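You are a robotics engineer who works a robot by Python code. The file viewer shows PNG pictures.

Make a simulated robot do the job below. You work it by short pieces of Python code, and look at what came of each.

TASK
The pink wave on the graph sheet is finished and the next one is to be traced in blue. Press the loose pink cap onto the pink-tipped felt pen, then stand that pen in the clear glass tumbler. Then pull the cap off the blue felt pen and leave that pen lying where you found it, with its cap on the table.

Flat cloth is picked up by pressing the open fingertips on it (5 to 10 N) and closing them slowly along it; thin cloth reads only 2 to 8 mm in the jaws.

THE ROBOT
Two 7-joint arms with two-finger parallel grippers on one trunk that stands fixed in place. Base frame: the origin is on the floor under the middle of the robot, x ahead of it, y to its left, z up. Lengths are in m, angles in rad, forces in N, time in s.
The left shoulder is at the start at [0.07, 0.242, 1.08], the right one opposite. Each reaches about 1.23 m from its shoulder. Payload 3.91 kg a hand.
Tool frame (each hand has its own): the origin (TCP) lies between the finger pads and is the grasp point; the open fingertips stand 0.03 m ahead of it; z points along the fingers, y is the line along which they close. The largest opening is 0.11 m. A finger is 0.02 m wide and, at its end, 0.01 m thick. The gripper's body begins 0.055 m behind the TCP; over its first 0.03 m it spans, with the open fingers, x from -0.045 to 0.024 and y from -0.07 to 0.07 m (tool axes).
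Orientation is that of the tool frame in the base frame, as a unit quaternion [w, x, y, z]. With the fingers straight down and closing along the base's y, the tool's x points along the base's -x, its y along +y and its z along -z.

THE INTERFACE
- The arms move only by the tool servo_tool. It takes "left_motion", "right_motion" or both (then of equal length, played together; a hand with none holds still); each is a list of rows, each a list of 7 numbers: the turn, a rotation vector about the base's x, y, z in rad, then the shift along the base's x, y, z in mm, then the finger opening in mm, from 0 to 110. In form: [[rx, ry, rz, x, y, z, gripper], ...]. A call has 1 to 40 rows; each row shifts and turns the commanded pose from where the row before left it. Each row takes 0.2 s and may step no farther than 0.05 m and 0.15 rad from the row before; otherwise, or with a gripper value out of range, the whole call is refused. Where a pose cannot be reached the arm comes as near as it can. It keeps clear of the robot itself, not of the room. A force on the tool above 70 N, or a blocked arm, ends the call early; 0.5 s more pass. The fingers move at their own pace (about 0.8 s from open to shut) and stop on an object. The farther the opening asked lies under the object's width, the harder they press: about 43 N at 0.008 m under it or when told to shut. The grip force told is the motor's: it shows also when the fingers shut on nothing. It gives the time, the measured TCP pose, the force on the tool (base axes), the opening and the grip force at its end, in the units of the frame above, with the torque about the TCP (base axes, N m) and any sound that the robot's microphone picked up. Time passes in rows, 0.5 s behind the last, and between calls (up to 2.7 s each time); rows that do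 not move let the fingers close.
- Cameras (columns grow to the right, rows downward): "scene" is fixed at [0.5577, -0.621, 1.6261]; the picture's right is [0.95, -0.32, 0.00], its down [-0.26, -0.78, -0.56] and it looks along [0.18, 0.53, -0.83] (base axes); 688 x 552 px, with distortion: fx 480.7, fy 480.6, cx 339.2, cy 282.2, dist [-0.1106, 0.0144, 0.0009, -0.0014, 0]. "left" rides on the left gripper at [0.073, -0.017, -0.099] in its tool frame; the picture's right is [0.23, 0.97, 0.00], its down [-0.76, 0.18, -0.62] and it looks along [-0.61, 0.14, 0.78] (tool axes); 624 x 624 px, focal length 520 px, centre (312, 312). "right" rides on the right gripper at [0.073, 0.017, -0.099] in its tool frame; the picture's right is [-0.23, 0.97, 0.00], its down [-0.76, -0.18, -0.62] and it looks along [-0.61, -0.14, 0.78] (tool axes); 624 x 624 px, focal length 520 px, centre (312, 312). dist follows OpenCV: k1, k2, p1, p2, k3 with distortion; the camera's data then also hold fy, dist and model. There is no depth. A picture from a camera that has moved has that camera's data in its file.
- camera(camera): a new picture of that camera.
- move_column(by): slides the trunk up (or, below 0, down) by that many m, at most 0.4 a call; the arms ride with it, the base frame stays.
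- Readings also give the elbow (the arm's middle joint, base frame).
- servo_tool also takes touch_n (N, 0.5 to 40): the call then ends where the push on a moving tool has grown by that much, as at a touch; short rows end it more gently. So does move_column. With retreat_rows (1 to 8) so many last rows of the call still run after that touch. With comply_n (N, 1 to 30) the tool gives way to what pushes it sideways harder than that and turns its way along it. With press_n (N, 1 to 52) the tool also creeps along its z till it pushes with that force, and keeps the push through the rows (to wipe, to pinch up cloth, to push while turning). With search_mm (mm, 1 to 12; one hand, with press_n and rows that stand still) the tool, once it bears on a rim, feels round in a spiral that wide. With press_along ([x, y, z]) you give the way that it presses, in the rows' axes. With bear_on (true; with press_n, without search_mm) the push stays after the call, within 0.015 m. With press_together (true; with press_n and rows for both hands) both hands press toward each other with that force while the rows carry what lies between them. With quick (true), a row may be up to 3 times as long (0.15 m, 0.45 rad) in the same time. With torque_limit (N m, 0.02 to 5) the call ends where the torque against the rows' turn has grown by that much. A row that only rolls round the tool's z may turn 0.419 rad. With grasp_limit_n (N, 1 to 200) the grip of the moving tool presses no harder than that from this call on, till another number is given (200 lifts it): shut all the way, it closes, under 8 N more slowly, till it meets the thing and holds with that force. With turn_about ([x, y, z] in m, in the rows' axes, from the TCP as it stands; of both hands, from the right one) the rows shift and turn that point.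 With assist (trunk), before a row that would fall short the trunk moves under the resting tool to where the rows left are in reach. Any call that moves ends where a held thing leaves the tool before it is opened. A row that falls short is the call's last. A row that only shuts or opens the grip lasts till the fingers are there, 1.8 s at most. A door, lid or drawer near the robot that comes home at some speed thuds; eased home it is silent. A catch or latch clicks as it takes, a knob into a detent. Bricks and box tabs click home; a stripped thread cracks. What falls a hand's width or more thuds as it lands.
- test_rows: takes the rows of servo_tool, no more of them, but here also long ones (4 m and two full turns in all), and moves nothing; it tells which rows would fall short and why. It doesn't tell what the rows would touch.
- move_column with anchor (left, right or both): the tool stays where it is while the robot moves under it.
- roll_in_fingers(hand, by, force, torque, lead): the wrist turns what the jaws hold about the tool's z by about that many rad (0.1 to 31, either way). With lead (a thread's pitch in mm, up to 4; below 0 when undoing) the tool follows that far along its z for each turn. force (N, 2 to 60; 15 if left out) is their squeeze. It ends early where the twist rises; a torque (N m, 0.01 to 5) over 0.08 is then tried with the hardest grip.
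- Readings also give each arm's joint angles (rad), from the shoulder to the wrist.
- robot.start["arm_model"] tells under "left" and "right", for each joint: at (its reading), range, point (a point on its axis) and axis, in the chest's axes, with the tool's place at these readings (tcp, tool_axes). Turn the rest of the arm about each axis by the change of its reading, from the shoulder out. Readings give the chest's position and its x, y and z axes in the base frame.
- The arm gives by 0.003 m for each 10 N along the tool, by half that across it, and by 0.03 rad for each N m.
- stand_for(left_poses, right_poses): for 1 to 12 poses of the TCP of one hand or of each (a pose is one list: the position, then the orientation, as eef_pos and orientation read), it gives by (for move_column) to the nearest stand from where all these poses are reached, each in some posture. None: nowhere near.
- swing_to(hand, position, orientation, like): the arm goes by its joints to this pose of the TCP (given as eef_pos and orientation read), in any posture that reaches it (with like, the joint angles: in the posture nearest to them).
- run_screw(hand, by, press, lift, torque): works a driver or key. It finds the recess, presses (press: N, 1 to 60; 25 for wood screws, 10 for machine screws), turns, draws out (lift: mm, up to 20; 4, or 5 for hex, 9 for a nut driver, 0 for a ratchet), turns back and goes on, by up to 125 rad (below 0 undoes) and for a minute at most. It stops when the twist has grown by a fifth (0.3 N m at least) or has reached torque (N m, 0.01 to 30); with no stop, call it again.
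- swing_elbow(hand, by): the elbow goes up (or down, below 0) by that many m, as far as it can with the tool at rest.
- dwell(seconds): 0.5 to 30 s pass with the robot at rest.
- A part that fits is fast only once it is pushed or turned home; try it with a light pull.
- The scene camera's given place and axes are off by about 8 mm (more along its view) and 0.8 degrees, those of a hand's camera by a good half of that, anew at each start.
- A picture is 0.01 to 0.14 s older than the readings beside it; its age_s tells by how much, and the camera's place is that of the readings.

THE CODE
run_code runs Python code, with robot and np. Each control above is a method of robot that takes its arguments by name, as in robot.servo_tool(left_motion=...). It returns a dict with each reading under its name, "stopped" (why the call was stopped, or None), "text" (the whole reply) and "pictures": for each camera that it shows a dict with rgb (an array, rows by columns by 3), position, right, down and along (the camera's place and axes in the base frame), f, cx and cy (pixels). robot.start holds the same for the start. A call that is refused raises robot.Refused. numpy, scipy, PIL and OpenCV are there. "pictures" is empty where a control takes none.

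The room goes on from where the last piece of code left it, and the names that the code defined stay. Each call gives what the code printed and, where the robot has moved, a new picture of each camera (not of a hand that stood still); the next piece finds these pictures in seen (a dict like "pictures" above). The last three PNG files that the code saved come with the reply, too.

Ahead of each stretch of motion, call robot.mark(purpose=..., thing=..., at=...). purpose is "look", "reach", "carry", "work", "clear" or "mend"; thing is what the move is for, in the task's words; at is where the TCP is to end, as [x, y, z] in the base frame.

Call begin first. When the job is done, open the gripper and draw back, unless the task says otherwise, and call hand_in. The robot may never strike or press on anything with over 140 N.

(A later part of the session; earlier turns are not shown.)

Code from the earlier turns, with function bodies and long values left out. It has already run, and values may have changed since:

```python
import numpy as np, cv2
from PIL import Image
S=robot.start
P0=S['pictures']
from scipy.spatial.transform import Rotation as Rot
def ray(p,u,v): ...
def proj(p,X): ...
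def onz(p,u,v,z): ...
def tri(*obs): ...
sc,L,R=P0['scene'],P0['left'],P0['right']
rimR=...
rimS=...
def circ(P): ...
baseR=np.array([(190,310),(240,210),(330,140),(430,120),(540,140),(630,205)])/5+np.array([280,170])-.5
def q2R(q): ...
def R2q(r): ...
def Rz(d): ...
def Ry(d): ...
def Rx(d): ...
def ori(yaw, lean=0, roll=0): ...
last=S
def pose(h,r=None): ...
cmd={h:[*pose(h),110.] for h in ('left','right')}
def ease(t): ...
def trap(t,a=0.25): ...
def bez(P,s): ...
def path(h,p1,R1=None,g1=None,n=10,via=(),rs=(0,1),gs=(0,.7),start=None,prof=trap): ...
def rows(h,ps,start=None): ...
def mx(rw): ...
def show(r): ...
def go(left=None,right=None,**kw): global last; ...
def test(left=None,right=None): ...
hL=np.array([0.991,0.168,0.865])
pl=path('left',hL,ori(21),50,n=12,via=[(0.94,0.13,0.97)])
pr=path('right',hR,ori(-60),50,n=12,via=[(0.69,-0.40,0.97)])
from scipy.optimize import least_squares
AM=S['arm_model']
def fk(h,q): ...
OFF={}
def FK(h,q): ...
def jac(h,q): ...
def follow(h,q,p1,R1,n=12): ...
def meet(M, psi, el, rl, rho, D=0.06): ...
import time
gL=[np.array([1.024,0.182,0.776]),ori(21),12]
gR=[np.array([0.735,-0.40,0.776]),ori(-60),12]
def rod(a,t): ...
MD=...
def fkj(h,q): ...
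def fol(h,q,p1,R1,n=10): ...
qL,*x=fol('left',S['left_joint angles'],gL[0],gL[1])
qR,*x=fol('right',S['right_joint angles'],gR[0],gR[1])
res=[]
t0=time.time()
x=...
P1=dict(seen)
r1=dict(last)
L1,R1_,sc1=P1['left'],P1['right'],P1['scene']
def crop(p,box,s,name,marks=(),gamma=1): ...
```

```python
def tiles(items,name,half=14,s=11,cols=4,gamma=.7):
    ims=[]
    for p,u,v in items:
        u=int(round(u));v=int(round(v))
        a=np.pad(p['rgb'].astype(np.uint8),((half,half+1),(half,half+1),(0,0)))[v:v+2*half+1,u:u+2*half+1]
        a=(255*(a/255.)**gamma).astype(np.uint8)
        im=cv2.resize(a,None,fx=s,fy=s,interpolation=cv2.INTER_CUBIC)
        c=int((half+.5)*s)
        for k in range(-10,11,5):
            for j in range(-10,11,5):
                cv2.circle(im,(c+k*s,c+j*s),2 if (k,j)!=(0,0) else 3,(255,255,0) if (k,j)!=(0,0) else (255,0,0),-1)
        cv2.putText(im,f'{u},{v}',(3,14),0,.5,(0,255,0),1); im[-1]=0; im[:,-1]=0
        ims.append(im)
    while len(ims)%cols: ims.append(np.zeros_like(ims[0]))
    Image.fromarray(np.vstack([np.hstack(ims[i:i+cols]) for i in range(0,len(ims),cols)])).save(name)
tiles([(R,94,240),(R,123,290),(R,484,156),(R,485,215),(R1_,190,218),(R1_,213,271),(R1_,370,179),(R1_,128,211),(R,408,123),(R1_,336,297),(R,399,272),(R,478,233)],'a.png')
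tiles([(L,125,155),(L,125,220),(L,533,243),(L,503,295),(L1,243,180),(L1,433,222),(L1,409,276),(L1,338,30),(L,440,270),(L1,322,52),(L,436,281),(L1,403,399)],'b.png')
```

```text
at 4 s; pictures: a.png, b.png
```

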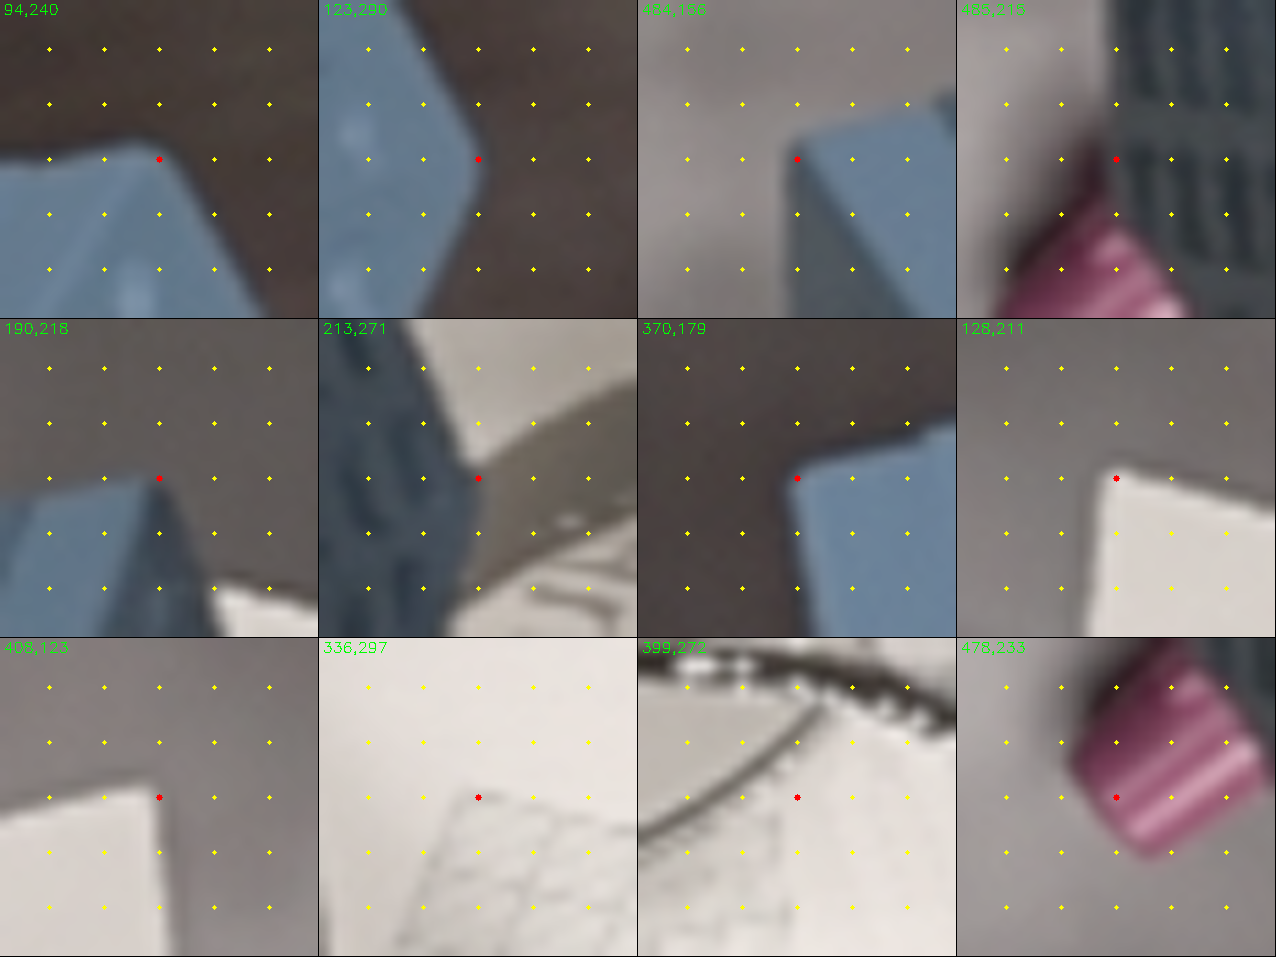

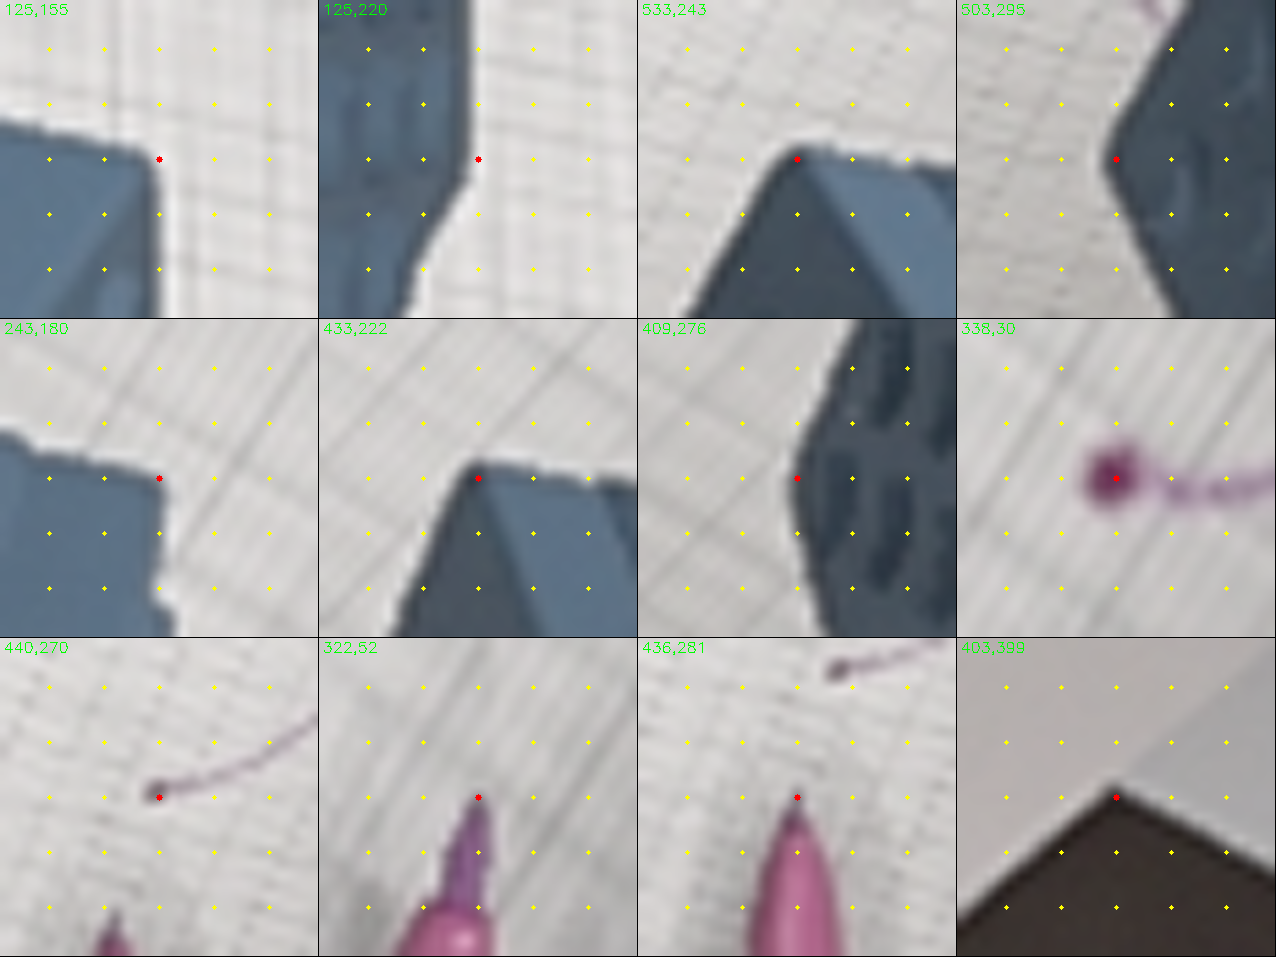

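```python
# nominal mounts from the data
def mount(p,r,h):
    P,Rr=pose(h,r);C=np.c_[p['right'],p['down'],p['along']]
    return Rr.inv().apply(p['position']-P),Rr.inv()*Rot.from_matrix(C)
MN={}
for h in ('left','right'):
    a,A=mount(P0[h],S,h);b,B=mount(P1[h],r1,h);print(h,a,b,(A.inv()*B).as_rotvec())
    MN[h]=((a+b)/2,Rot.concatenate([A,B]).mean())
def camT(h,x): # camera in tool frame
    return MN[h][0]+x[:3],MN[h][1]*Rot.from_rotvec(x[3:6])
def mk(pos,Rr,base):
    m=Rr.as_matrix();d=dict(base);d.update(position=pos,right=m[:,0],down=m[:,1],along=m[:,2]);return d
def camW(h,x,p):
    # tool pose recovered from the picture's nominal data
    C=Rot.from_matrix(np.c_[p['right'],p['down'],p['along']]);T=C*MN[h][1].inv();P=p['position']-T.apply(MN[h][0])
    a,A=camT(h,x);return mk(P+T.apply(a),T*A,p)
def camS(x,p):
    return mk(p['position']+x[:3],Rot.from_matrix(np.c_[p['right'],p['down'],p['along']])*Rot.from_rotvec(x[3:6]),p)
FING=[('right',.1101,1,-1,93.9,238.3),('right',.1101,-1,-1,123.9,290.7),('right',.1101,1,1,483.0,154.3),
('right',.05,1,-1,190.1,217.5),('right',.05,-1,-1,213.6,272.5),('right',.05,1,1,368.9,178),
('left',.1099,1,-1,124.9,154.2),('left',.1099,-1,-1,124.3,221.3),('left',.1099,1,1,532.3,241.5),('left',.1099,-1,1,501.4,294.8),
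('left',.0501,1,-1,243.7,179.8),('left',.0501,1,1,432.2,220.2),('left',.0501,-1,1,408.0,276)]
PT={'dot':([('left',L,439.7,269.5),('left',L1,337.6,29.9)],0),
'tip':([('left',L,436,280.5),('left',L1,322.2,51.8),('scene',sc,396,192.3)],None),
'end':([('left',L,434.8,388),('left',L1,262.2,327),('scene',sc,433,169.2)],None),
'speck':([('left',L,194,371),('scene',sc,488.6,234)],0),
'pc':([('right',R,407.5,121.8),('right',R1_,127,210),('scene',sc1,364,467.5)],0),
'capend':([('right',R,477.5,234.3),('right',R1_,327.0,194.5),('scene',sc,400.8,429)],None),
}
def cam(h,x,p): return camS(x[12:18],p) if h=='scene' else camW(h,x[0:6] if h=='left' else x[6:12],p)
def solve(verbose=True):
    names=list(PT)
    X0=np.array([tri(*[(p,u,v) for h,p,u,v in PT[n][0]])[0] for n in names]).ravel()
    def res(x):
        o=[x[0:3]/.003,x[3:6]/.005,x[6:9]/.003,x[9:12]/.005,x[12:15]/.007,x[15:18]/.009,[(x[18]-.01)/.0005,(x[19]-.03)/.0005,(x[20]-.0007)/.0005,(x[21]-ZT0)/ZTs]]
        for h,w,sx,sy,u,v in FING:
            a,A=camT(h,x[0:6] if h=='left' else x[6:12])
            o.append((proj(mk(a,A,P0[h]),[sx*x[18],sy*(w/2+x[20]),x[19]])-[u,v])/.5)
        for i,n in enumerate(names):
            X=x[22+3*i:25+3*i]
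            for h,p,u,v in PT[n][0]: o.append((proj(cam(h,x,p),X)-[u,v])/(.8))
            if PT[n][1] is not None: o.append([(X[2]-x[21]-PT[n][1])/.0005])
        return np.concatenate([np.ravel(a) for a in o])
    s=least_squares(res,np.r_[np.zeros(18),.01,.03,.0007,.745,X0],x_scale=1e-3)
    sd=np.sqrt(np.diag(np.linalg.inv(s.jac.T@s.jac)))
    if verbose:
        print('cost',s.cost);print(s.x[:18].reshape(3,6));print(sd[:18].reshape(3,6));print(s.x[18:22],sd[18:22])
        for i,n in enumerate(names): print(n,s.x[22+3*i:25+3*i],sd[22+3*i:25+3*i])
        print(np.round(s.fun[22:],1))
    return s.x
ZT0,ZTs=.745,.02
CX=solve()
```

```text
left [ 0.0735 -0.0167 -0.0995] [ 0.0738 -0.0154 -0.0988] [-0.0022  0.0028 -0.0006]
right [ 0.0729  0.0177 -0.0966] [ 0.0731  0.0155 -0.0984] [-0.0027  0.0013 -0.0015]
cost 19.724191471302422
[[-0.0043 -0.0066  0.0031 -0.0037  0.006   0.0022]
 [-0.0015  0.0079 -0.0049 -0.0013 -0.0024  0.0013]
 [-0.0051 -0.0066  0.0044 -0.0018  0.0003  0.0023]]
[[0.0004 0.0003 0.0006 0.0025 0.0017 0.0012]
 [0.0006 0.0004 0.0006 0.0035 0.0029 0.0017]
 [0.0047 0.0041 0.0054 0.0047 0.0048 0.004 ]]
[0.0097 0.0301 0.0008 0.7501] [0.0001 0.0005 0.0001 0.0012]
dot [0.9582 0.1537 0.75  ] [0.0004 0.0004 0.0013]
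tip [0.9669 0.1528 0.7536] [0.0005 0.0004 0.0021]
end [1.0938 0.2022 0.7535] [0.0032 0.0016 0.0043]
speck [ 1.1283 -0.0416  0.7501] [0.0017 0.001  0.0013]
pc [ 0.656  -0.4511  0.7503] [0.0006 0.0006 0.0012]
capend [ 0.7454 -0.4122  0.7559] [0.0004 0.0006 0.0017]
[-0.1  0.6 -0.8 -0.7 -0.4 -0.8  0.3  0.2 -0.  -0.4  1.1  1.2  0.1 -0.  -0.1 -0.1 -0.4 -0.4 -0.4  0.2  0.6 -0.3  0.  -0.6  0.1  1.4  0.8  0.8 -0.2 -0.3 -0.3
  0.5 -0.1 -0.2 -0.   0.2 -0.   0.4 -0.5 -0.3  0.2 -0.1 -0.1 -0.1 -0.  -0.1 -0.4 -0.1 -0.6 -0.2  0.5 -0.2 -1.1 -0.5  0.4  0.3  0.7 -0.4 -0.5  1.1  1.1]
at 4 s; pictures: none, as the robot has not moved
```

```python
def C(h,p): return cam(h,CX,p)
def toolpose(h,p):
    Cc=Rot.from_matrix(np.c_[p['right'],p['down'],p['along']]);T=Cc*MN[h][1].inv();return p['position']-T.apply(MN[h][0]),T
def px(box,s,x,y): return box[0]+x/s-.5,box[1]+y/s-.5
cl,cr=C('left',L1),C('right',R1_)
print('tool from cam',toolpose('left',L1)[0],toolpose('right',R1_)[0])
zp=.7545
bx=(220,20)
pts={n:onz(cl,*px(bx,4,x,y),zp) for n,(x,y) in dict(tip=(411,128),nib=(403,170),coneL=(314,385),coneR=(395,398),endL=(135,1228),endR=(205,1236),barL=(262,640),barR=(347,655)).items()}
for n in pts: print(n,pts[n])
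cone=(pts['coneL']+pts['coneR'])/2;end=(pts['endL']+pts['endR'])/2
ax=(end-pts['tip']);print('len',np.linalg.norm(ax),'heading',np.degrees(np.arctan2(ax[1],ax[0])),'cone d',np.linalg.norm(pts['coneL']-pts['coneR']),'cone len',np.linalg.norm(cone-pts['tip']),'end d',np.linalg.norm(pts['endL']-pts['endR']), 'bar d',np.linalg.norm(pts['barL']-pts['barR']))
pen_tip=pts['tip'];pen_u=ax/np.linalg.norm(ax)
zc=.756;bx=(260,95)
q={n:onz(cr,*px(bx,9,x,y),zc) for n,(x,y) in dict(mL=(265,235),mR=(497,165),eL=(517,915),eR=(695,862),clip0=(203,200),clip1=(428,812),r1=(540,300),r2=(650,670)).items()}
for n in q: print(n,q[n])
cap_m=(q['mL']+q['mR'])/2;cap_e=(q['eL']+q['eR'])/2;a=cap_e-cap_m
hd=lambda a:np.degrees(np.arctan2(a[1],a[0]))
print(cap_m,cap_e,'len',np.linalg.norm(a),'hd',hd(a),'clip hd',hd(q['clip1']-q['clip0']),'side hd',hd(q['r2']-q['r1']),'d mouth',np.linalg.norm(q['mL']-q['mR']),'d end',np.linalg.norm(q['eL']-q['eR']),'with clip',np.linalg.norm(q['clip0']-q['mR']))
cR0=C('right',R)
rim1=[px((110,160),4,x,y) for x,y in ((305,912),(400,880),(480,872),(600,880),(700,905))]
for z in (.83,.835,.84):
    print(z,circ(np.array([onz(cR0,u,v,z) for u,v in rimR])),circ(np.array([onz(cR0,u,v,z) for u,v in rimR]+[onz(cr,u,v,z) for u,v in rim1])),circ(np.array([onz(C('scene',sc),u,v,z) for u,v in rimS])))
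print('base',circ(np.array([onz(cR0,u,v,.75) for u,v in baseR])))
for n,(u,v) in dict(blue0=(366.5,396.5),blue1=(435,374.5),bluecapmouth=(385.3,390.5)).items(): print(n,onz(C('scene',sc),u,v,.755))
print('blue cap end',onz(cR0,424+893/5-.5,120+200/5-.5,.756),'mouth',onz(cr,391,8,.756),'plug',onz(cr,617,85,.755))
crop(R1_,(324,0,624,120),4,'a.png',gamma=.8)
```

```text
tool from cam [0.9893 0.169  0.8672] [ 0.7225 -0.3844  0.877 ]
tip [0.9666 0.1526 0.7545]
nib [0.9699 0.1541 0.7545]
coneL [0.991  0.1579 0.7545]
coneR [0.9876 0.1653 0.7545]
endL [1.0952 0.1978 0.7545]
endR [1.0913 0.2061 0.7545]
barL [1.0165 0.1679 0.7545]
barR [1.0129 0.1764 0.7545]
len 0.13594507623140795 heading 21.259818904049574 cone d 0.008109376690809203 cone len 0.024400311780447353 end d 0.009220886373569805 bar d 0.009224046711718135
mL [ 0.7197 -0.3846  0.756 ]
mR [ 0.7292 -0.3783  0.756 ]
eL [ 0.7414 -0.4144  0.756 ]
eR [ 0.7493 -0.4089  0.756 ]
clip0 [ 0.7164 -0.3839  0.756 ]
clip1 [ 0.7353 -0.4103  0.756 ]
r1 [ 0.733  -0.3837  0.756 ]
r2 [ 0.7438 -0.3998  0.756 ]
[ 0.7244 -0.3815  0.756 ] [ 0.7453 -0.4117  0.756 ] len 0.03674204665252022 hd -55.29533086990347 clip hd -54.385996612541156 side hd -55.9741583217826 d mouth 0.011411912236977278 d end 0.009610026993753483 with clip 0.013903358647252886
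0.83 (array([ 0.7409, -0.4911]), np.float64(0.04088006616892847), np.float64(0.0003345208057673782)) (array([ 0.7415, -0.4932]), np.float64(0.039231039944223195), np.float64(0.004203537266642415)) (array([ 0.7334, -0.4893]), np.float64(0.03988825033577482), np.float64(0.0006177050621562572))
0.835 (array([ 0.7367, -0.4909]), np.float64(0.040063437590108324), np.float64(0.0003278383496022162)) (array([ 0.7371, -0.4927]), np.float64(0.038931939031660034), np.float64(0.002620423943392767)) (array([ 0.7322, -0.4901]), np.float64(0.03963911358799911), np.float64(0.0006138469578531565))
0.84 (array([ 0.7326, -0.4908]), np.float64(0.039246809011269625), np.float64(0.0003211558934370146)) (array([ 0.7329, -0.4916]), np.float64(0.038775058406046184), np.float64(0.0010227745900909056)) (array([ 0.7311, -0.491 ]), np.float64(0.0393899768402372), np.float64(0.0006099888535500736))
base (array([ 0.7325, -0.4911]), np.float64(0.03473017283422375), np.float64(0.00021094841282379888))
blue0 [ 0.7066 -0.3301  0.755 ]
blue1 [ 0.8496 -0.3315  0.755 ]
bluecapmouth [ 0.745  -0.3305  0.755 ]
blue cap end [ 0.7071 -0.3319  0.756 ] mouth [ 0.7451 -0.3332  0.756 ] plug [ 0.8441 -0.3318  0.755 ]
at 4 s; pictures: a.png
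```

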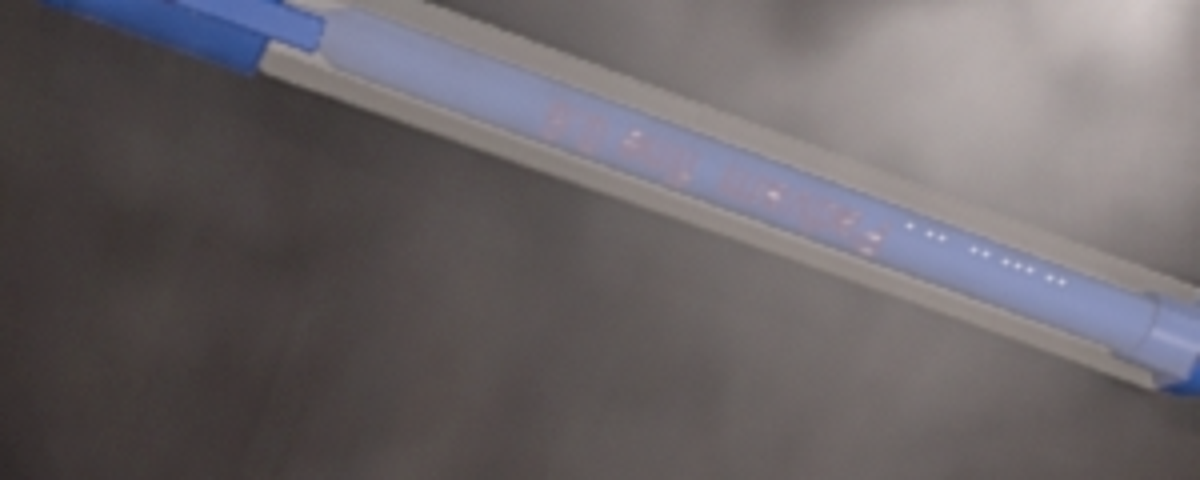

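```python
ZT=0.7503
cmd['left'][:2]=toolpose('left',L1); cmd['right'][:2]=toolpose('right',R1_)
GL=ori(21.3); gl=pen_tip+pen_u*0.058; gl[2]=ZT+0.030+0.005
ua=np.array([np.cos(np.radians(-55)),np.sin(np.radians(-55)),0]); uy=np.array([-ua[1],ua[0],0])
GR=ori(-55,6); cc=cap_e-ua*0.018-uy*0.0012; cc[2]=ZT+0.0057
# cap axis 4 mm inside the fingertips' end
gr=cc-GR.apply([0,0,0.026])+[0,0,0.0045]
print(gl,gr,'lowest corner',(gr+GR.apply([.01,0,.03]))[2]-ZT)
pl=path('left',gl,GL,30,n=7,via=[gl+[0,0,.04]],rs=(0,.7)); pr=path('right',gr,GR,32,n=7,via=[gr+[0,0,.045]],rs=(0,.6))
test(pl,pr)
robot.mark(purpose='reach',thing='pink felt pen (left hand) and loose pink cap (right hand)',at=[float(v) for v in gl])
r=go(pl,pr)
```

```text
[1.0206 0.1737 0.7853] [ 0.7325 -0.3954  0.7864] lowest corner 0.005176627785850263
L max (np.float64(0.003), np.float64(17.8))
R max (np.float64(0.043), np.float64(17.7))
every row is in reach
t 5.4 stopped None
left [1.0206 0.1736 0.7848] dpos mm [-0.  -0.1 -0.5] drot deg [-0.16 -0.38 -0.1 ] F [0.8, 1.3, 0.1] T [-0.01, 0.0, -0.01] w 0.03 gf 0.0 q [1.391, 0.41, -1.401, 1.016, 1.374, -1.55, 0.962] elb [0.5742, 0.4224, 0.9953]
right [ 0.7321 -0.395   0.7845] dpos mm [-0.4  0.4 -1.9] drot deg [ 0.04 -0.23 -0.22] F [0.0, -0.1, 0.1] T [-0.01, 0.06, 0.02] w 0.0317 gf 0.1 q [-0.902, 2.361, 0.426, 1.915, 1.735, -0.867, 1.806] elb [0.4011, -0.6104, 1.2974]
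  | left joints allow a turn about the tool's z of: [3.84, -2.094]
  | right joints allow a turn about the tool's z of: [1.222, -4.712]
at 5 s; pictures: scene, right, left
```

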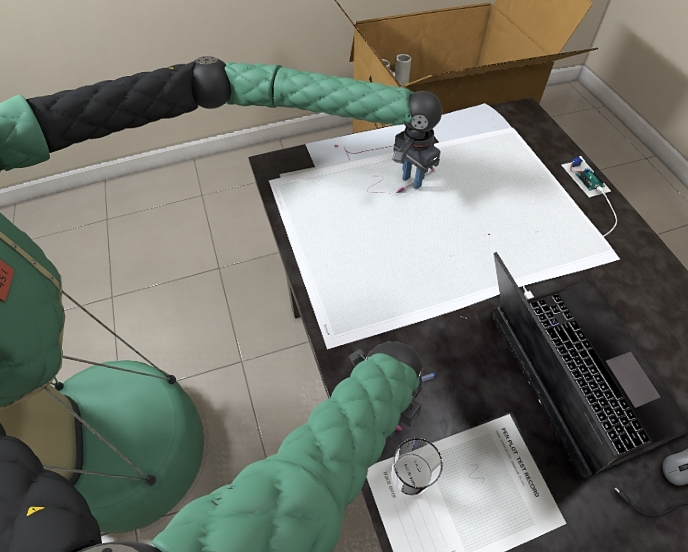

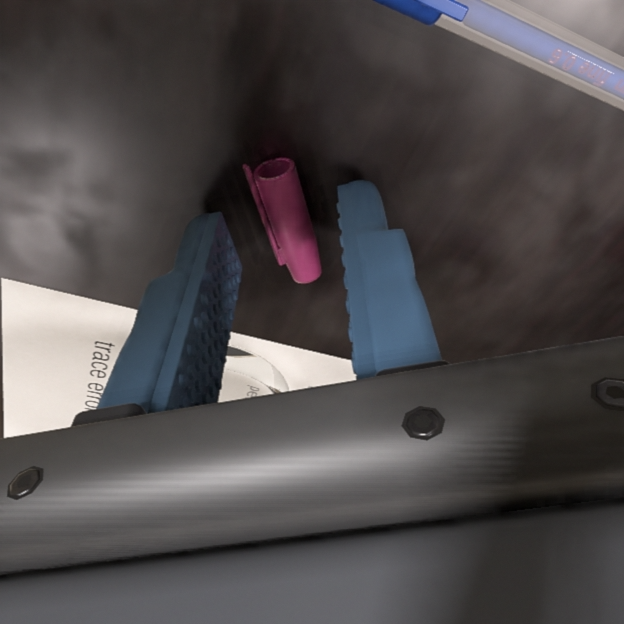

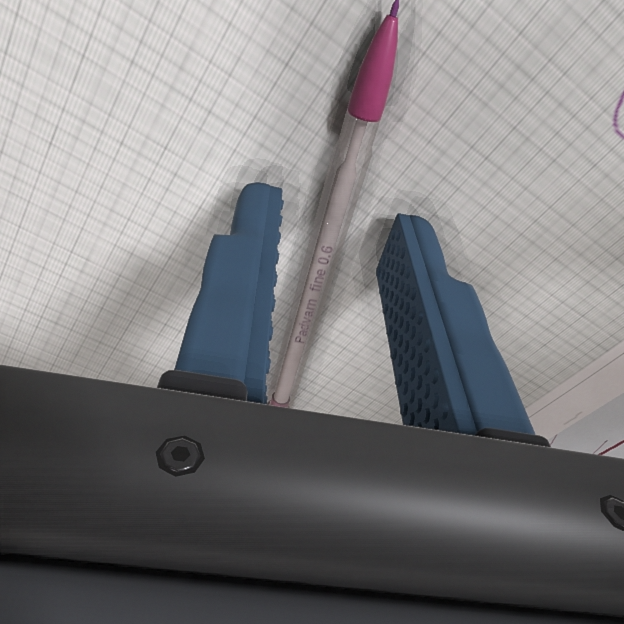

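```python
P2=dict(seen); r2=dict(last); L2,R2=P2['left'],P2['right']
def CT(h,p=None):
    a,A=camT(h,CX[0:6] if h=='left' else CX[6:12]);return mk(a,A,p or P0[h])
print(toolpose('left',L2)[0],toolpose('right',R2)[0])
def capmarks(cm,m,e):
    return [proj(cm,m),proj(cm,e)]
crop(R2,(210,140,370,300),6,'a.png',capmarks(C('right',R2),cap_m,cap_e),gamma=.6)
crop(L2,(250,0,450,300),4,'b.png',[proj(C('left',L2),x) for x in (pen_tip,cone,pts['coneL'],pts['coneR'],pts['nib'])])
```

```text
[1.0212 0.1733 0.785 ] [ 0.7335 -0.3944  0.786 ]
at 5 s; pictures: a.png, b.png
```

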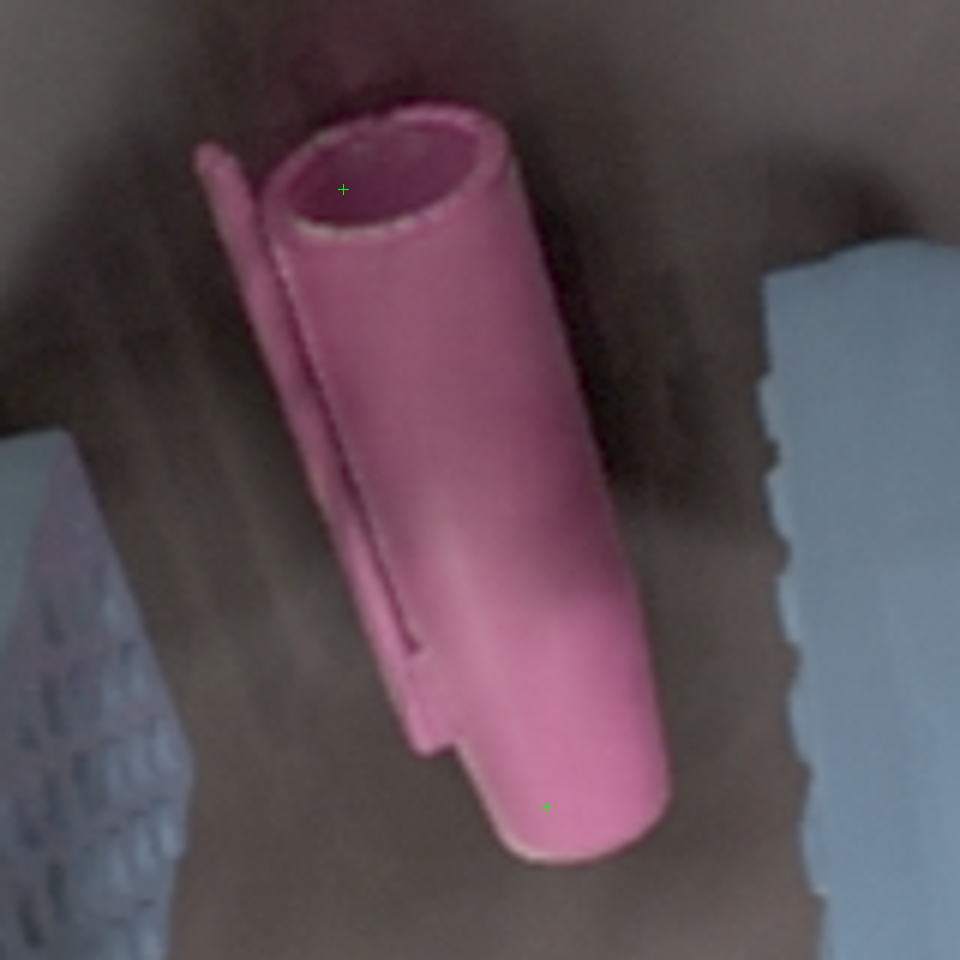

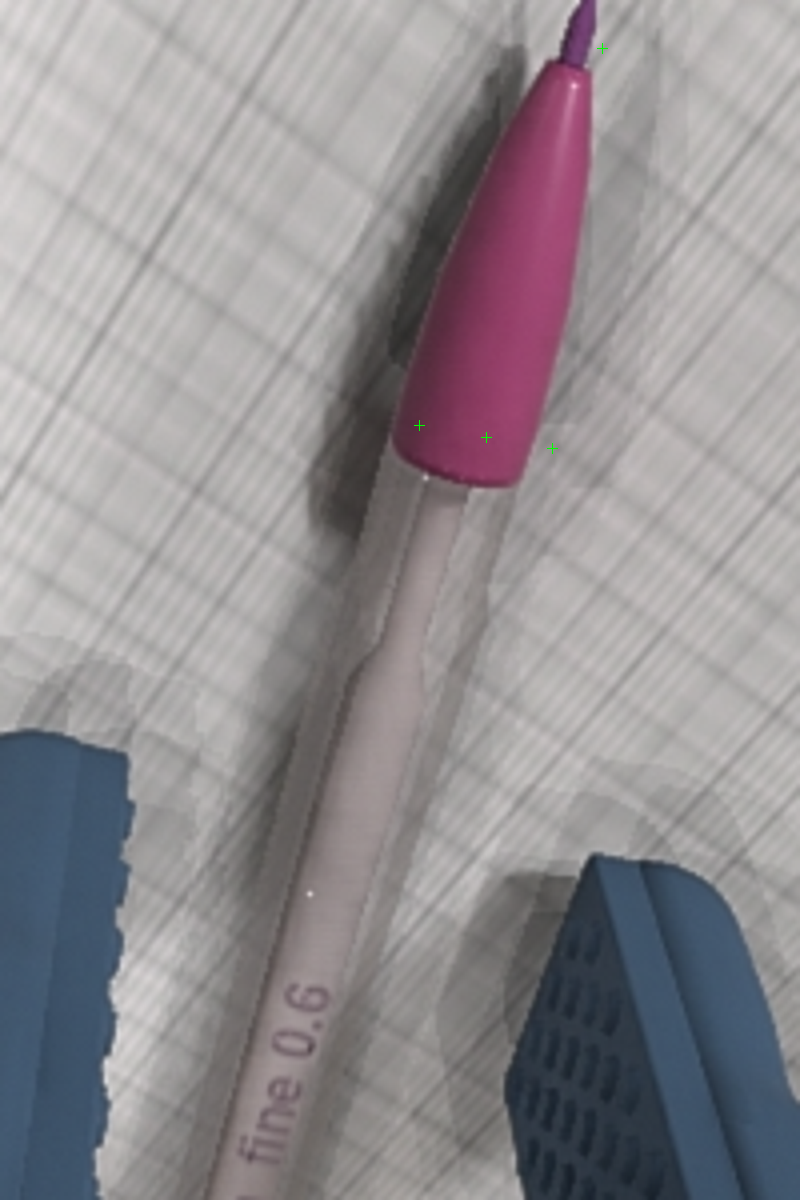

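```python
cl,cr=C('left',L2),C('right',R2)
Pl,Tl=toolpose('left',L2);Pr,Tr=toolpose('right',R2)
inT=lambda X,P,T:T.inv().apply(X-P)
for n,(x,y) in dict(nib=(570,65),coneL=(393,438),coneR=(522,470),core=(250,1130)).items():
    print(n,inT(onz(cl,*px((250,0),4,x,y),ZT+.0046),Pl,Tl)*1000)
print('plug',inT(onz(cl,281,402,ZT+.0046),Pl,Tl)*1000)
for n,(x,y) in dict(mL=(262,205),mR=(512,140),eL=(503,840),eR=(672,795),clip0=(197,160),clip1=(415,748),r1=(545,255),r2=(628,580)).items():
    print(n,inT(onz(cr,*px((210,140),6,x,y),ZT+.0057),Pr,Tr)*1000)
```

```text
nib [53.8073 -0.6917 29.7826]
coneL [32.9267 -4.6037 29.9294]
coneR [32.8878  3.4013 29.8947]
core [-17.9973  -1.3158  30.2315]
plug [-72.5696  -0.0116  30.5648]
mL [18.9698 -3.9958 28.1848]
mR [19.3279  7.496  28.2096]
eL [-19.3033  -3.045   32.1814]
eR [-18.5305   6.2324  32.151 ]
clip0 [21.7264 -6.0744 27.8861]
clip1 [-12.2044  -5.8297  31.426 ]
r1 [13.5409  7.5181 28.8132]
r2 [-4.6899  7.1016 30.7122]
at 5 s; pictures: none, as the robot has not moved
```

```python
def sync(h,r=None,g=None):
    cmd[h][0]=pose(h,r)[0]
    if g is not None: cmd[h][2]=g
lin=lambda t:t
robot.mark(purpose='reach',thing='pink felt pen',at=[float(gl[0]),float(gl[1]),ZT+.03])
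p0=cmd['left'][0].copy()
r=go(left=path('left',p0+GL.apply([0,-.0007,0])+[0,0,-.008],None,22,n=8,prof=lin,gs=(0,.3)),touch_n=2.0)
sync('left')
robot.mark(purpose='reach',thing='loose pink cap',at=[float(gr[0]),float(gr[1]),ZT+.031])
p0=cmd['right'][0].copy()
r=go(right=path('right',p0+GR.apply([0,.0007,0])+[0,0,-.008],None,25,n=8,prof=lin,gs=(0,.3)),touch_n=2.0)
sync('right')
```

```text
t 7.2 stopped stopped in row 6 (left hand): the force on the tool changed by as much as was asked; the commanded pose now lies on the row's line, as far along as the tool got
left [1.0217 0.1736 0.7816] dpos mm [0.8 0.6 4.3] drot deg [ 0.13 -0.09  0.38] F [-0.6, 0.7, 0.6] T [0.03, 0.03, 0.04] w 0.0258 gf 0.3 q [1.388, 0.403, -1.401, 1.004, 1.37, -1.552, 0.967] elb [0.5769, 0.4209, 0.9928]
right [ 0.7323 -0.3946  0.7847] dpos mm [-0.2  0.8 -1.7] drot deg [ 0.04 -0.23 -0.22] F [0.0, -0.4, 0.4] T [0.03, 0.0, 0.03] w 0.0317 gf 0.0 q [-0.902, 2.361, 0.426, 1.915, 1.735, -0.869, 1.806] elb [0.4011, -0.6104, 1.2974]
  | left joints allow a turn about the tool's z of: [3.84, -2.094]
  | stopped in row 6 (left hand): the force on the tool changed by as much as was asked; the commanded pose now lies on the row's line, as far along as the tool got
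t 9.1 stopped stopped in row 7 (right hand): the force on the tool changed by as much as was asked; the commanded pose now lies on the row's line, as far along as the tool got
left [1.0219 0.1738 0.7817] dpos mm [0.2 0.2 0.1] drot deg [-0.07 -0.25  0.26] F [0.4, -0.3, 1.5] T [0.05, 0.03, 0.02] w 0.0219 gf 0.0 q [1.386, 0.403, -1.398, 1.005, 1.368, -1.55, 0.965] elb [0.5751, 0.4172, 0.9947]
right [ 0.7341 -0.3947  0.7802] dpos mm [1.1 0.3 1.8] drot deg [ 0.3  -0.24 -0.21] F [0.4, 0.0, 0.7] T [0.0, -0.02, 0.01] w 0.0247 gf 0.2 q [-0.911, 2.361, 0.428, 1.909, 1.735, -0.862, 1.805] elb [0.4032, -0.6084, 1.2965]
  | right joints allow a turn about the tool's z of: [1.222, -4.712]
  | stopped in row 7 (right hand): the force on the tool changed by as much as was asked; the commanded pose now lies on the row's line, as far along as the tool got
at 9 s; pictures: scene, right, left
```

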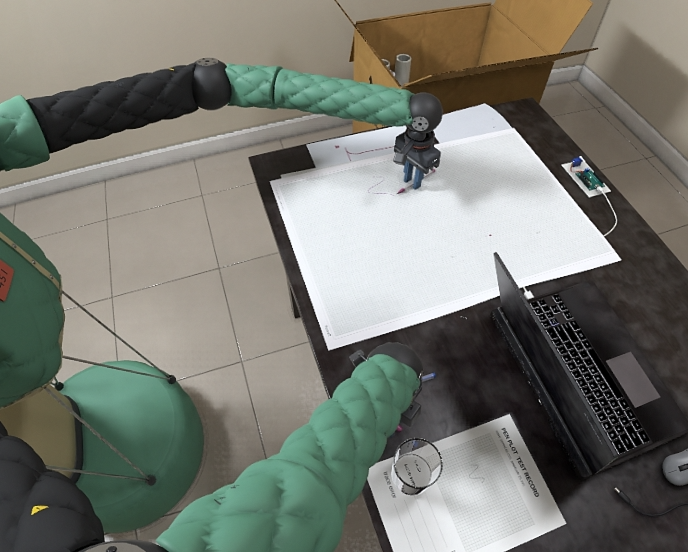

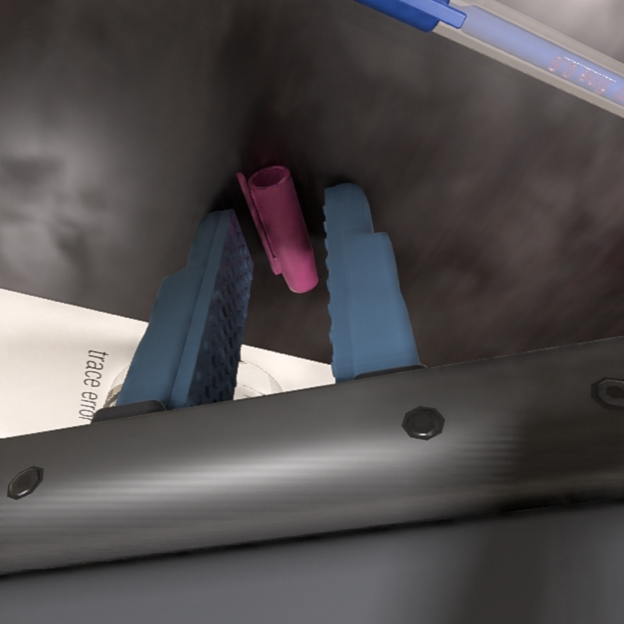

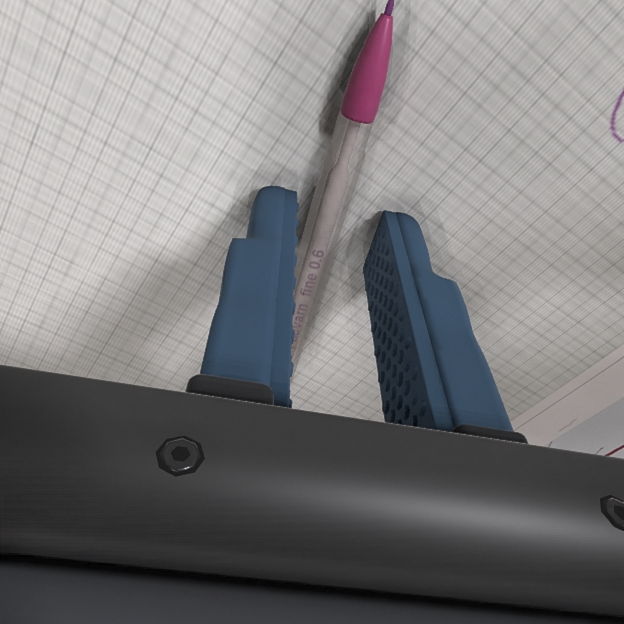

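```python
P3=dict(seen); L3,R3=P3['left'],P3['right']
d=np.abs(P3['scene']['rgb'].astype(int)-P2['scene']['rgb'].astype(int)).max(2)
Image.fromarray(np.clip(d*3,0,255).astype(np.uint8)).resize((1032,828)).save('c.png')
print(toolpose('left',L3)[0],toolpose('right',R3)[0])
def onT(h,u,v,n,d): # ray in tool frame with plane n.X=d
    o,dd=ray(CT(h),u,v);n=np.array(n,float);return o+dd*(d-o@n)/(dd@n)
crop(L3,(250,0,450,300),4,'b.png',[proj(CT('left'),[x,0,.0254]) for x in (0.05,.04,.03,.02,.01,0,-.01)])
crop(R3,(210,140,370,300),6,'a.png',[proj(CT('right'),[x,0,.0253-x*.105]) for x in (.02,.01,0,-.01,-.02)],gamma=.6)
```

```text
[1.022  0.1729 0.7796] [ 0.7346 -0.3936  0.7821]
at 9 s; pictures: c.png, b.png, a.png
```

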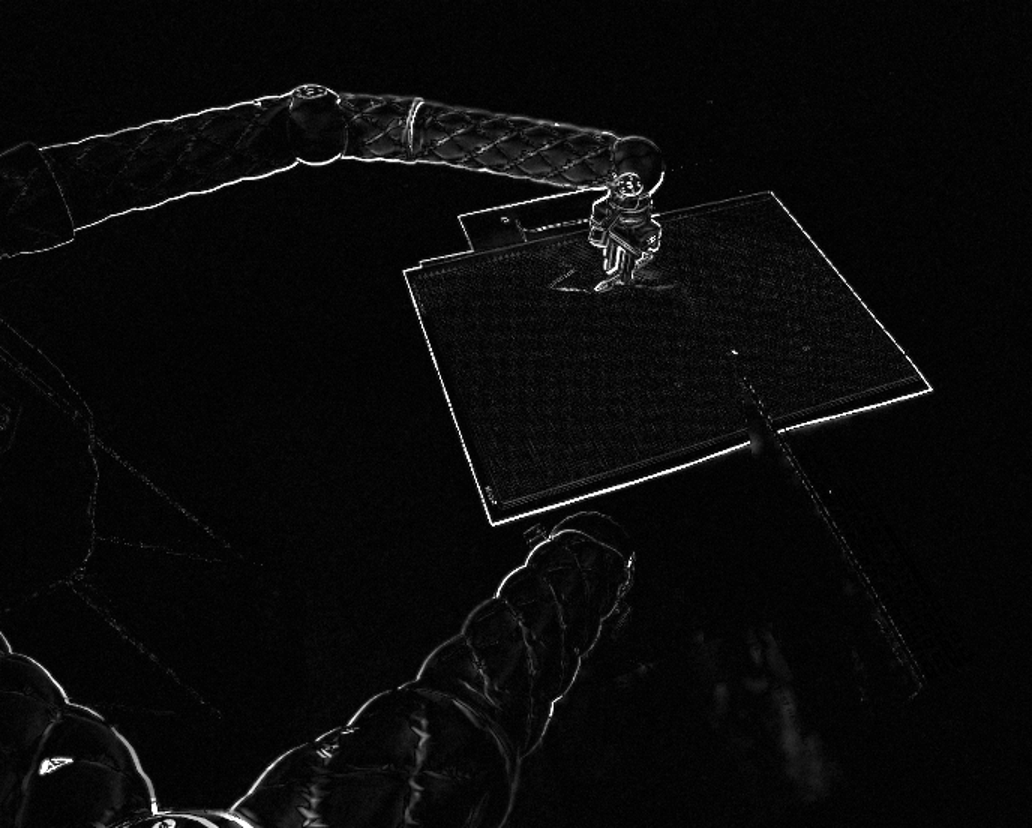

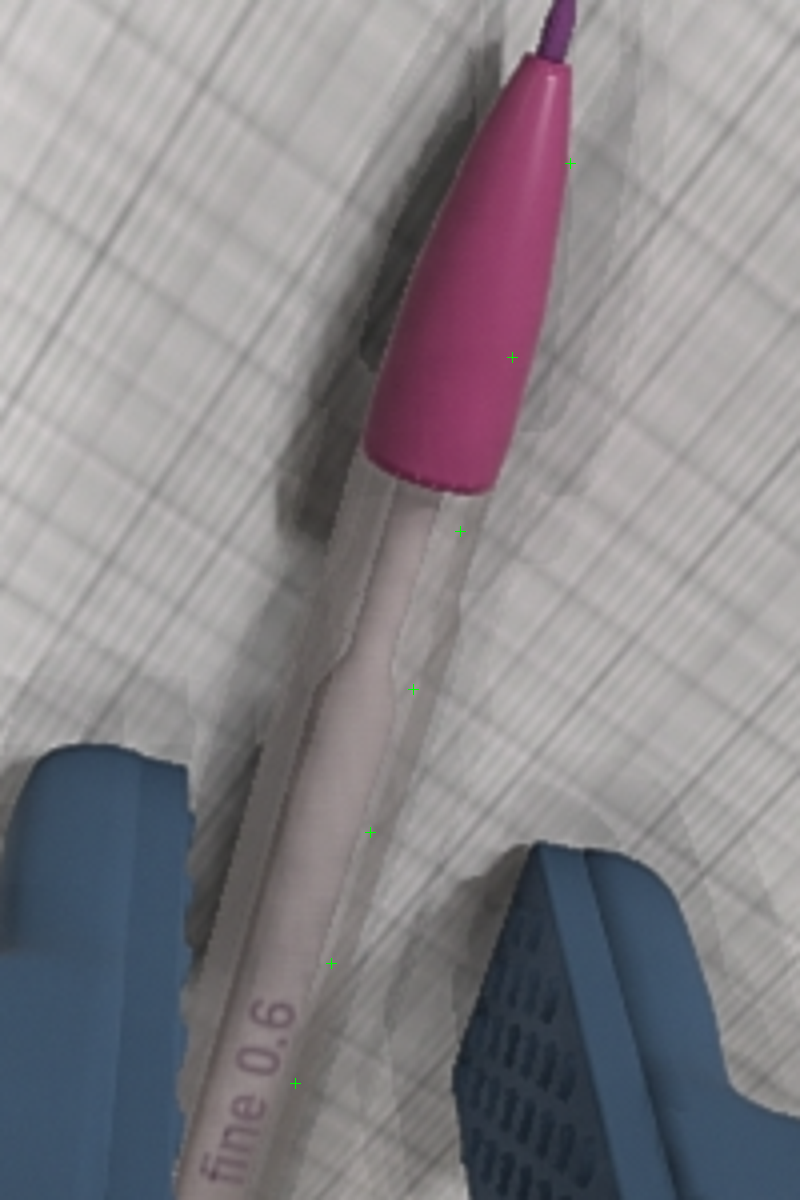

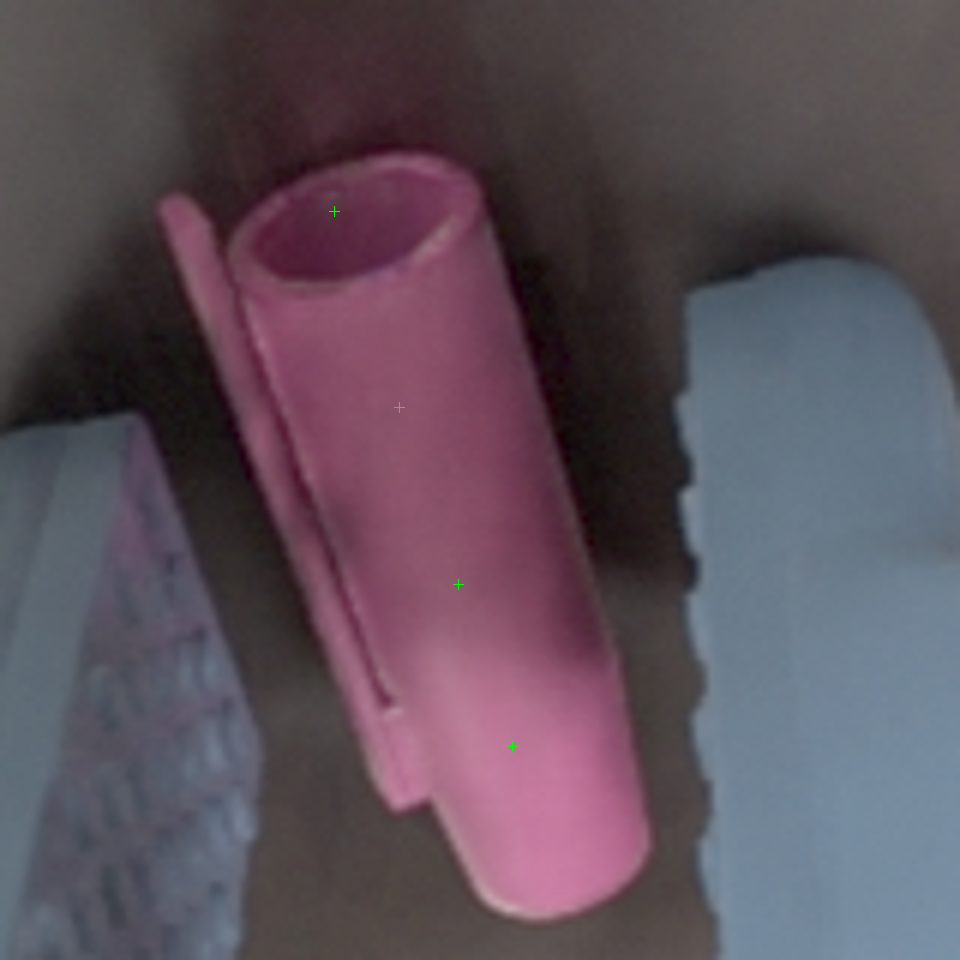

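```python
robot.mark(purpose='reach',thing='pink felt pen (left hand) and loose pink cap (right hand)',at=[float(v) for v in cmd['left'][0]])
p=cmd['left'][0]+[0,0,.0008]; p2=p+GL.apply([0,-.0025,0]); A=cmd['left'][1]
pl=[[p,A,22],[p2,A,22],[p2,A,15],[p2,A,9],[p2,A,0],[p2,A,0]]
p=cmd['right'][0]+[0,0,.0003]; B=cmd['right'][1]
pr=[[p,B,25],[p,B,25],[p,B,19],[p,B,13],[p,B,0],[p,B,0]]
r=go(pl,pr)
```

```text
t 10.8 stopped None
left [1.0226 0.1702 0.7826] dpos mm [-0.  -1.1  0.2] drot deg [ 0.13 -0.09  0.26] F [1.1, 0.1, -0.2] T [-0.01, 0.0, 0.01] w 0.0079 gf 41.7 q [1.388, 0.4, -1.398, 1.002, 1.368, -1.553, 0.967] elb [0.573, 0.4179, 0.9961]
right [ 0.734  -0.3948  0.7807] dpos mm [-0.1 -0.1  0.2] drot deg [ 0.14 -0.28 -0.22] F [0.4, 0.0, -0.1] T [-0.03, -0.01, 0.01] w 0.0114 gf 42.7 q [-0.909, 2.365, 0.426, 1.911, 1.731, -0.864, 1.808] elb [0.4039, -0.6093, 1.2982]
  | left joints allow a turn about the tool's z of: [3.84, -2.094]
  | right joints allow a turn about the tool's z of: [1.222, -4.712]
at 11 s; pictures: scene, right, left
```

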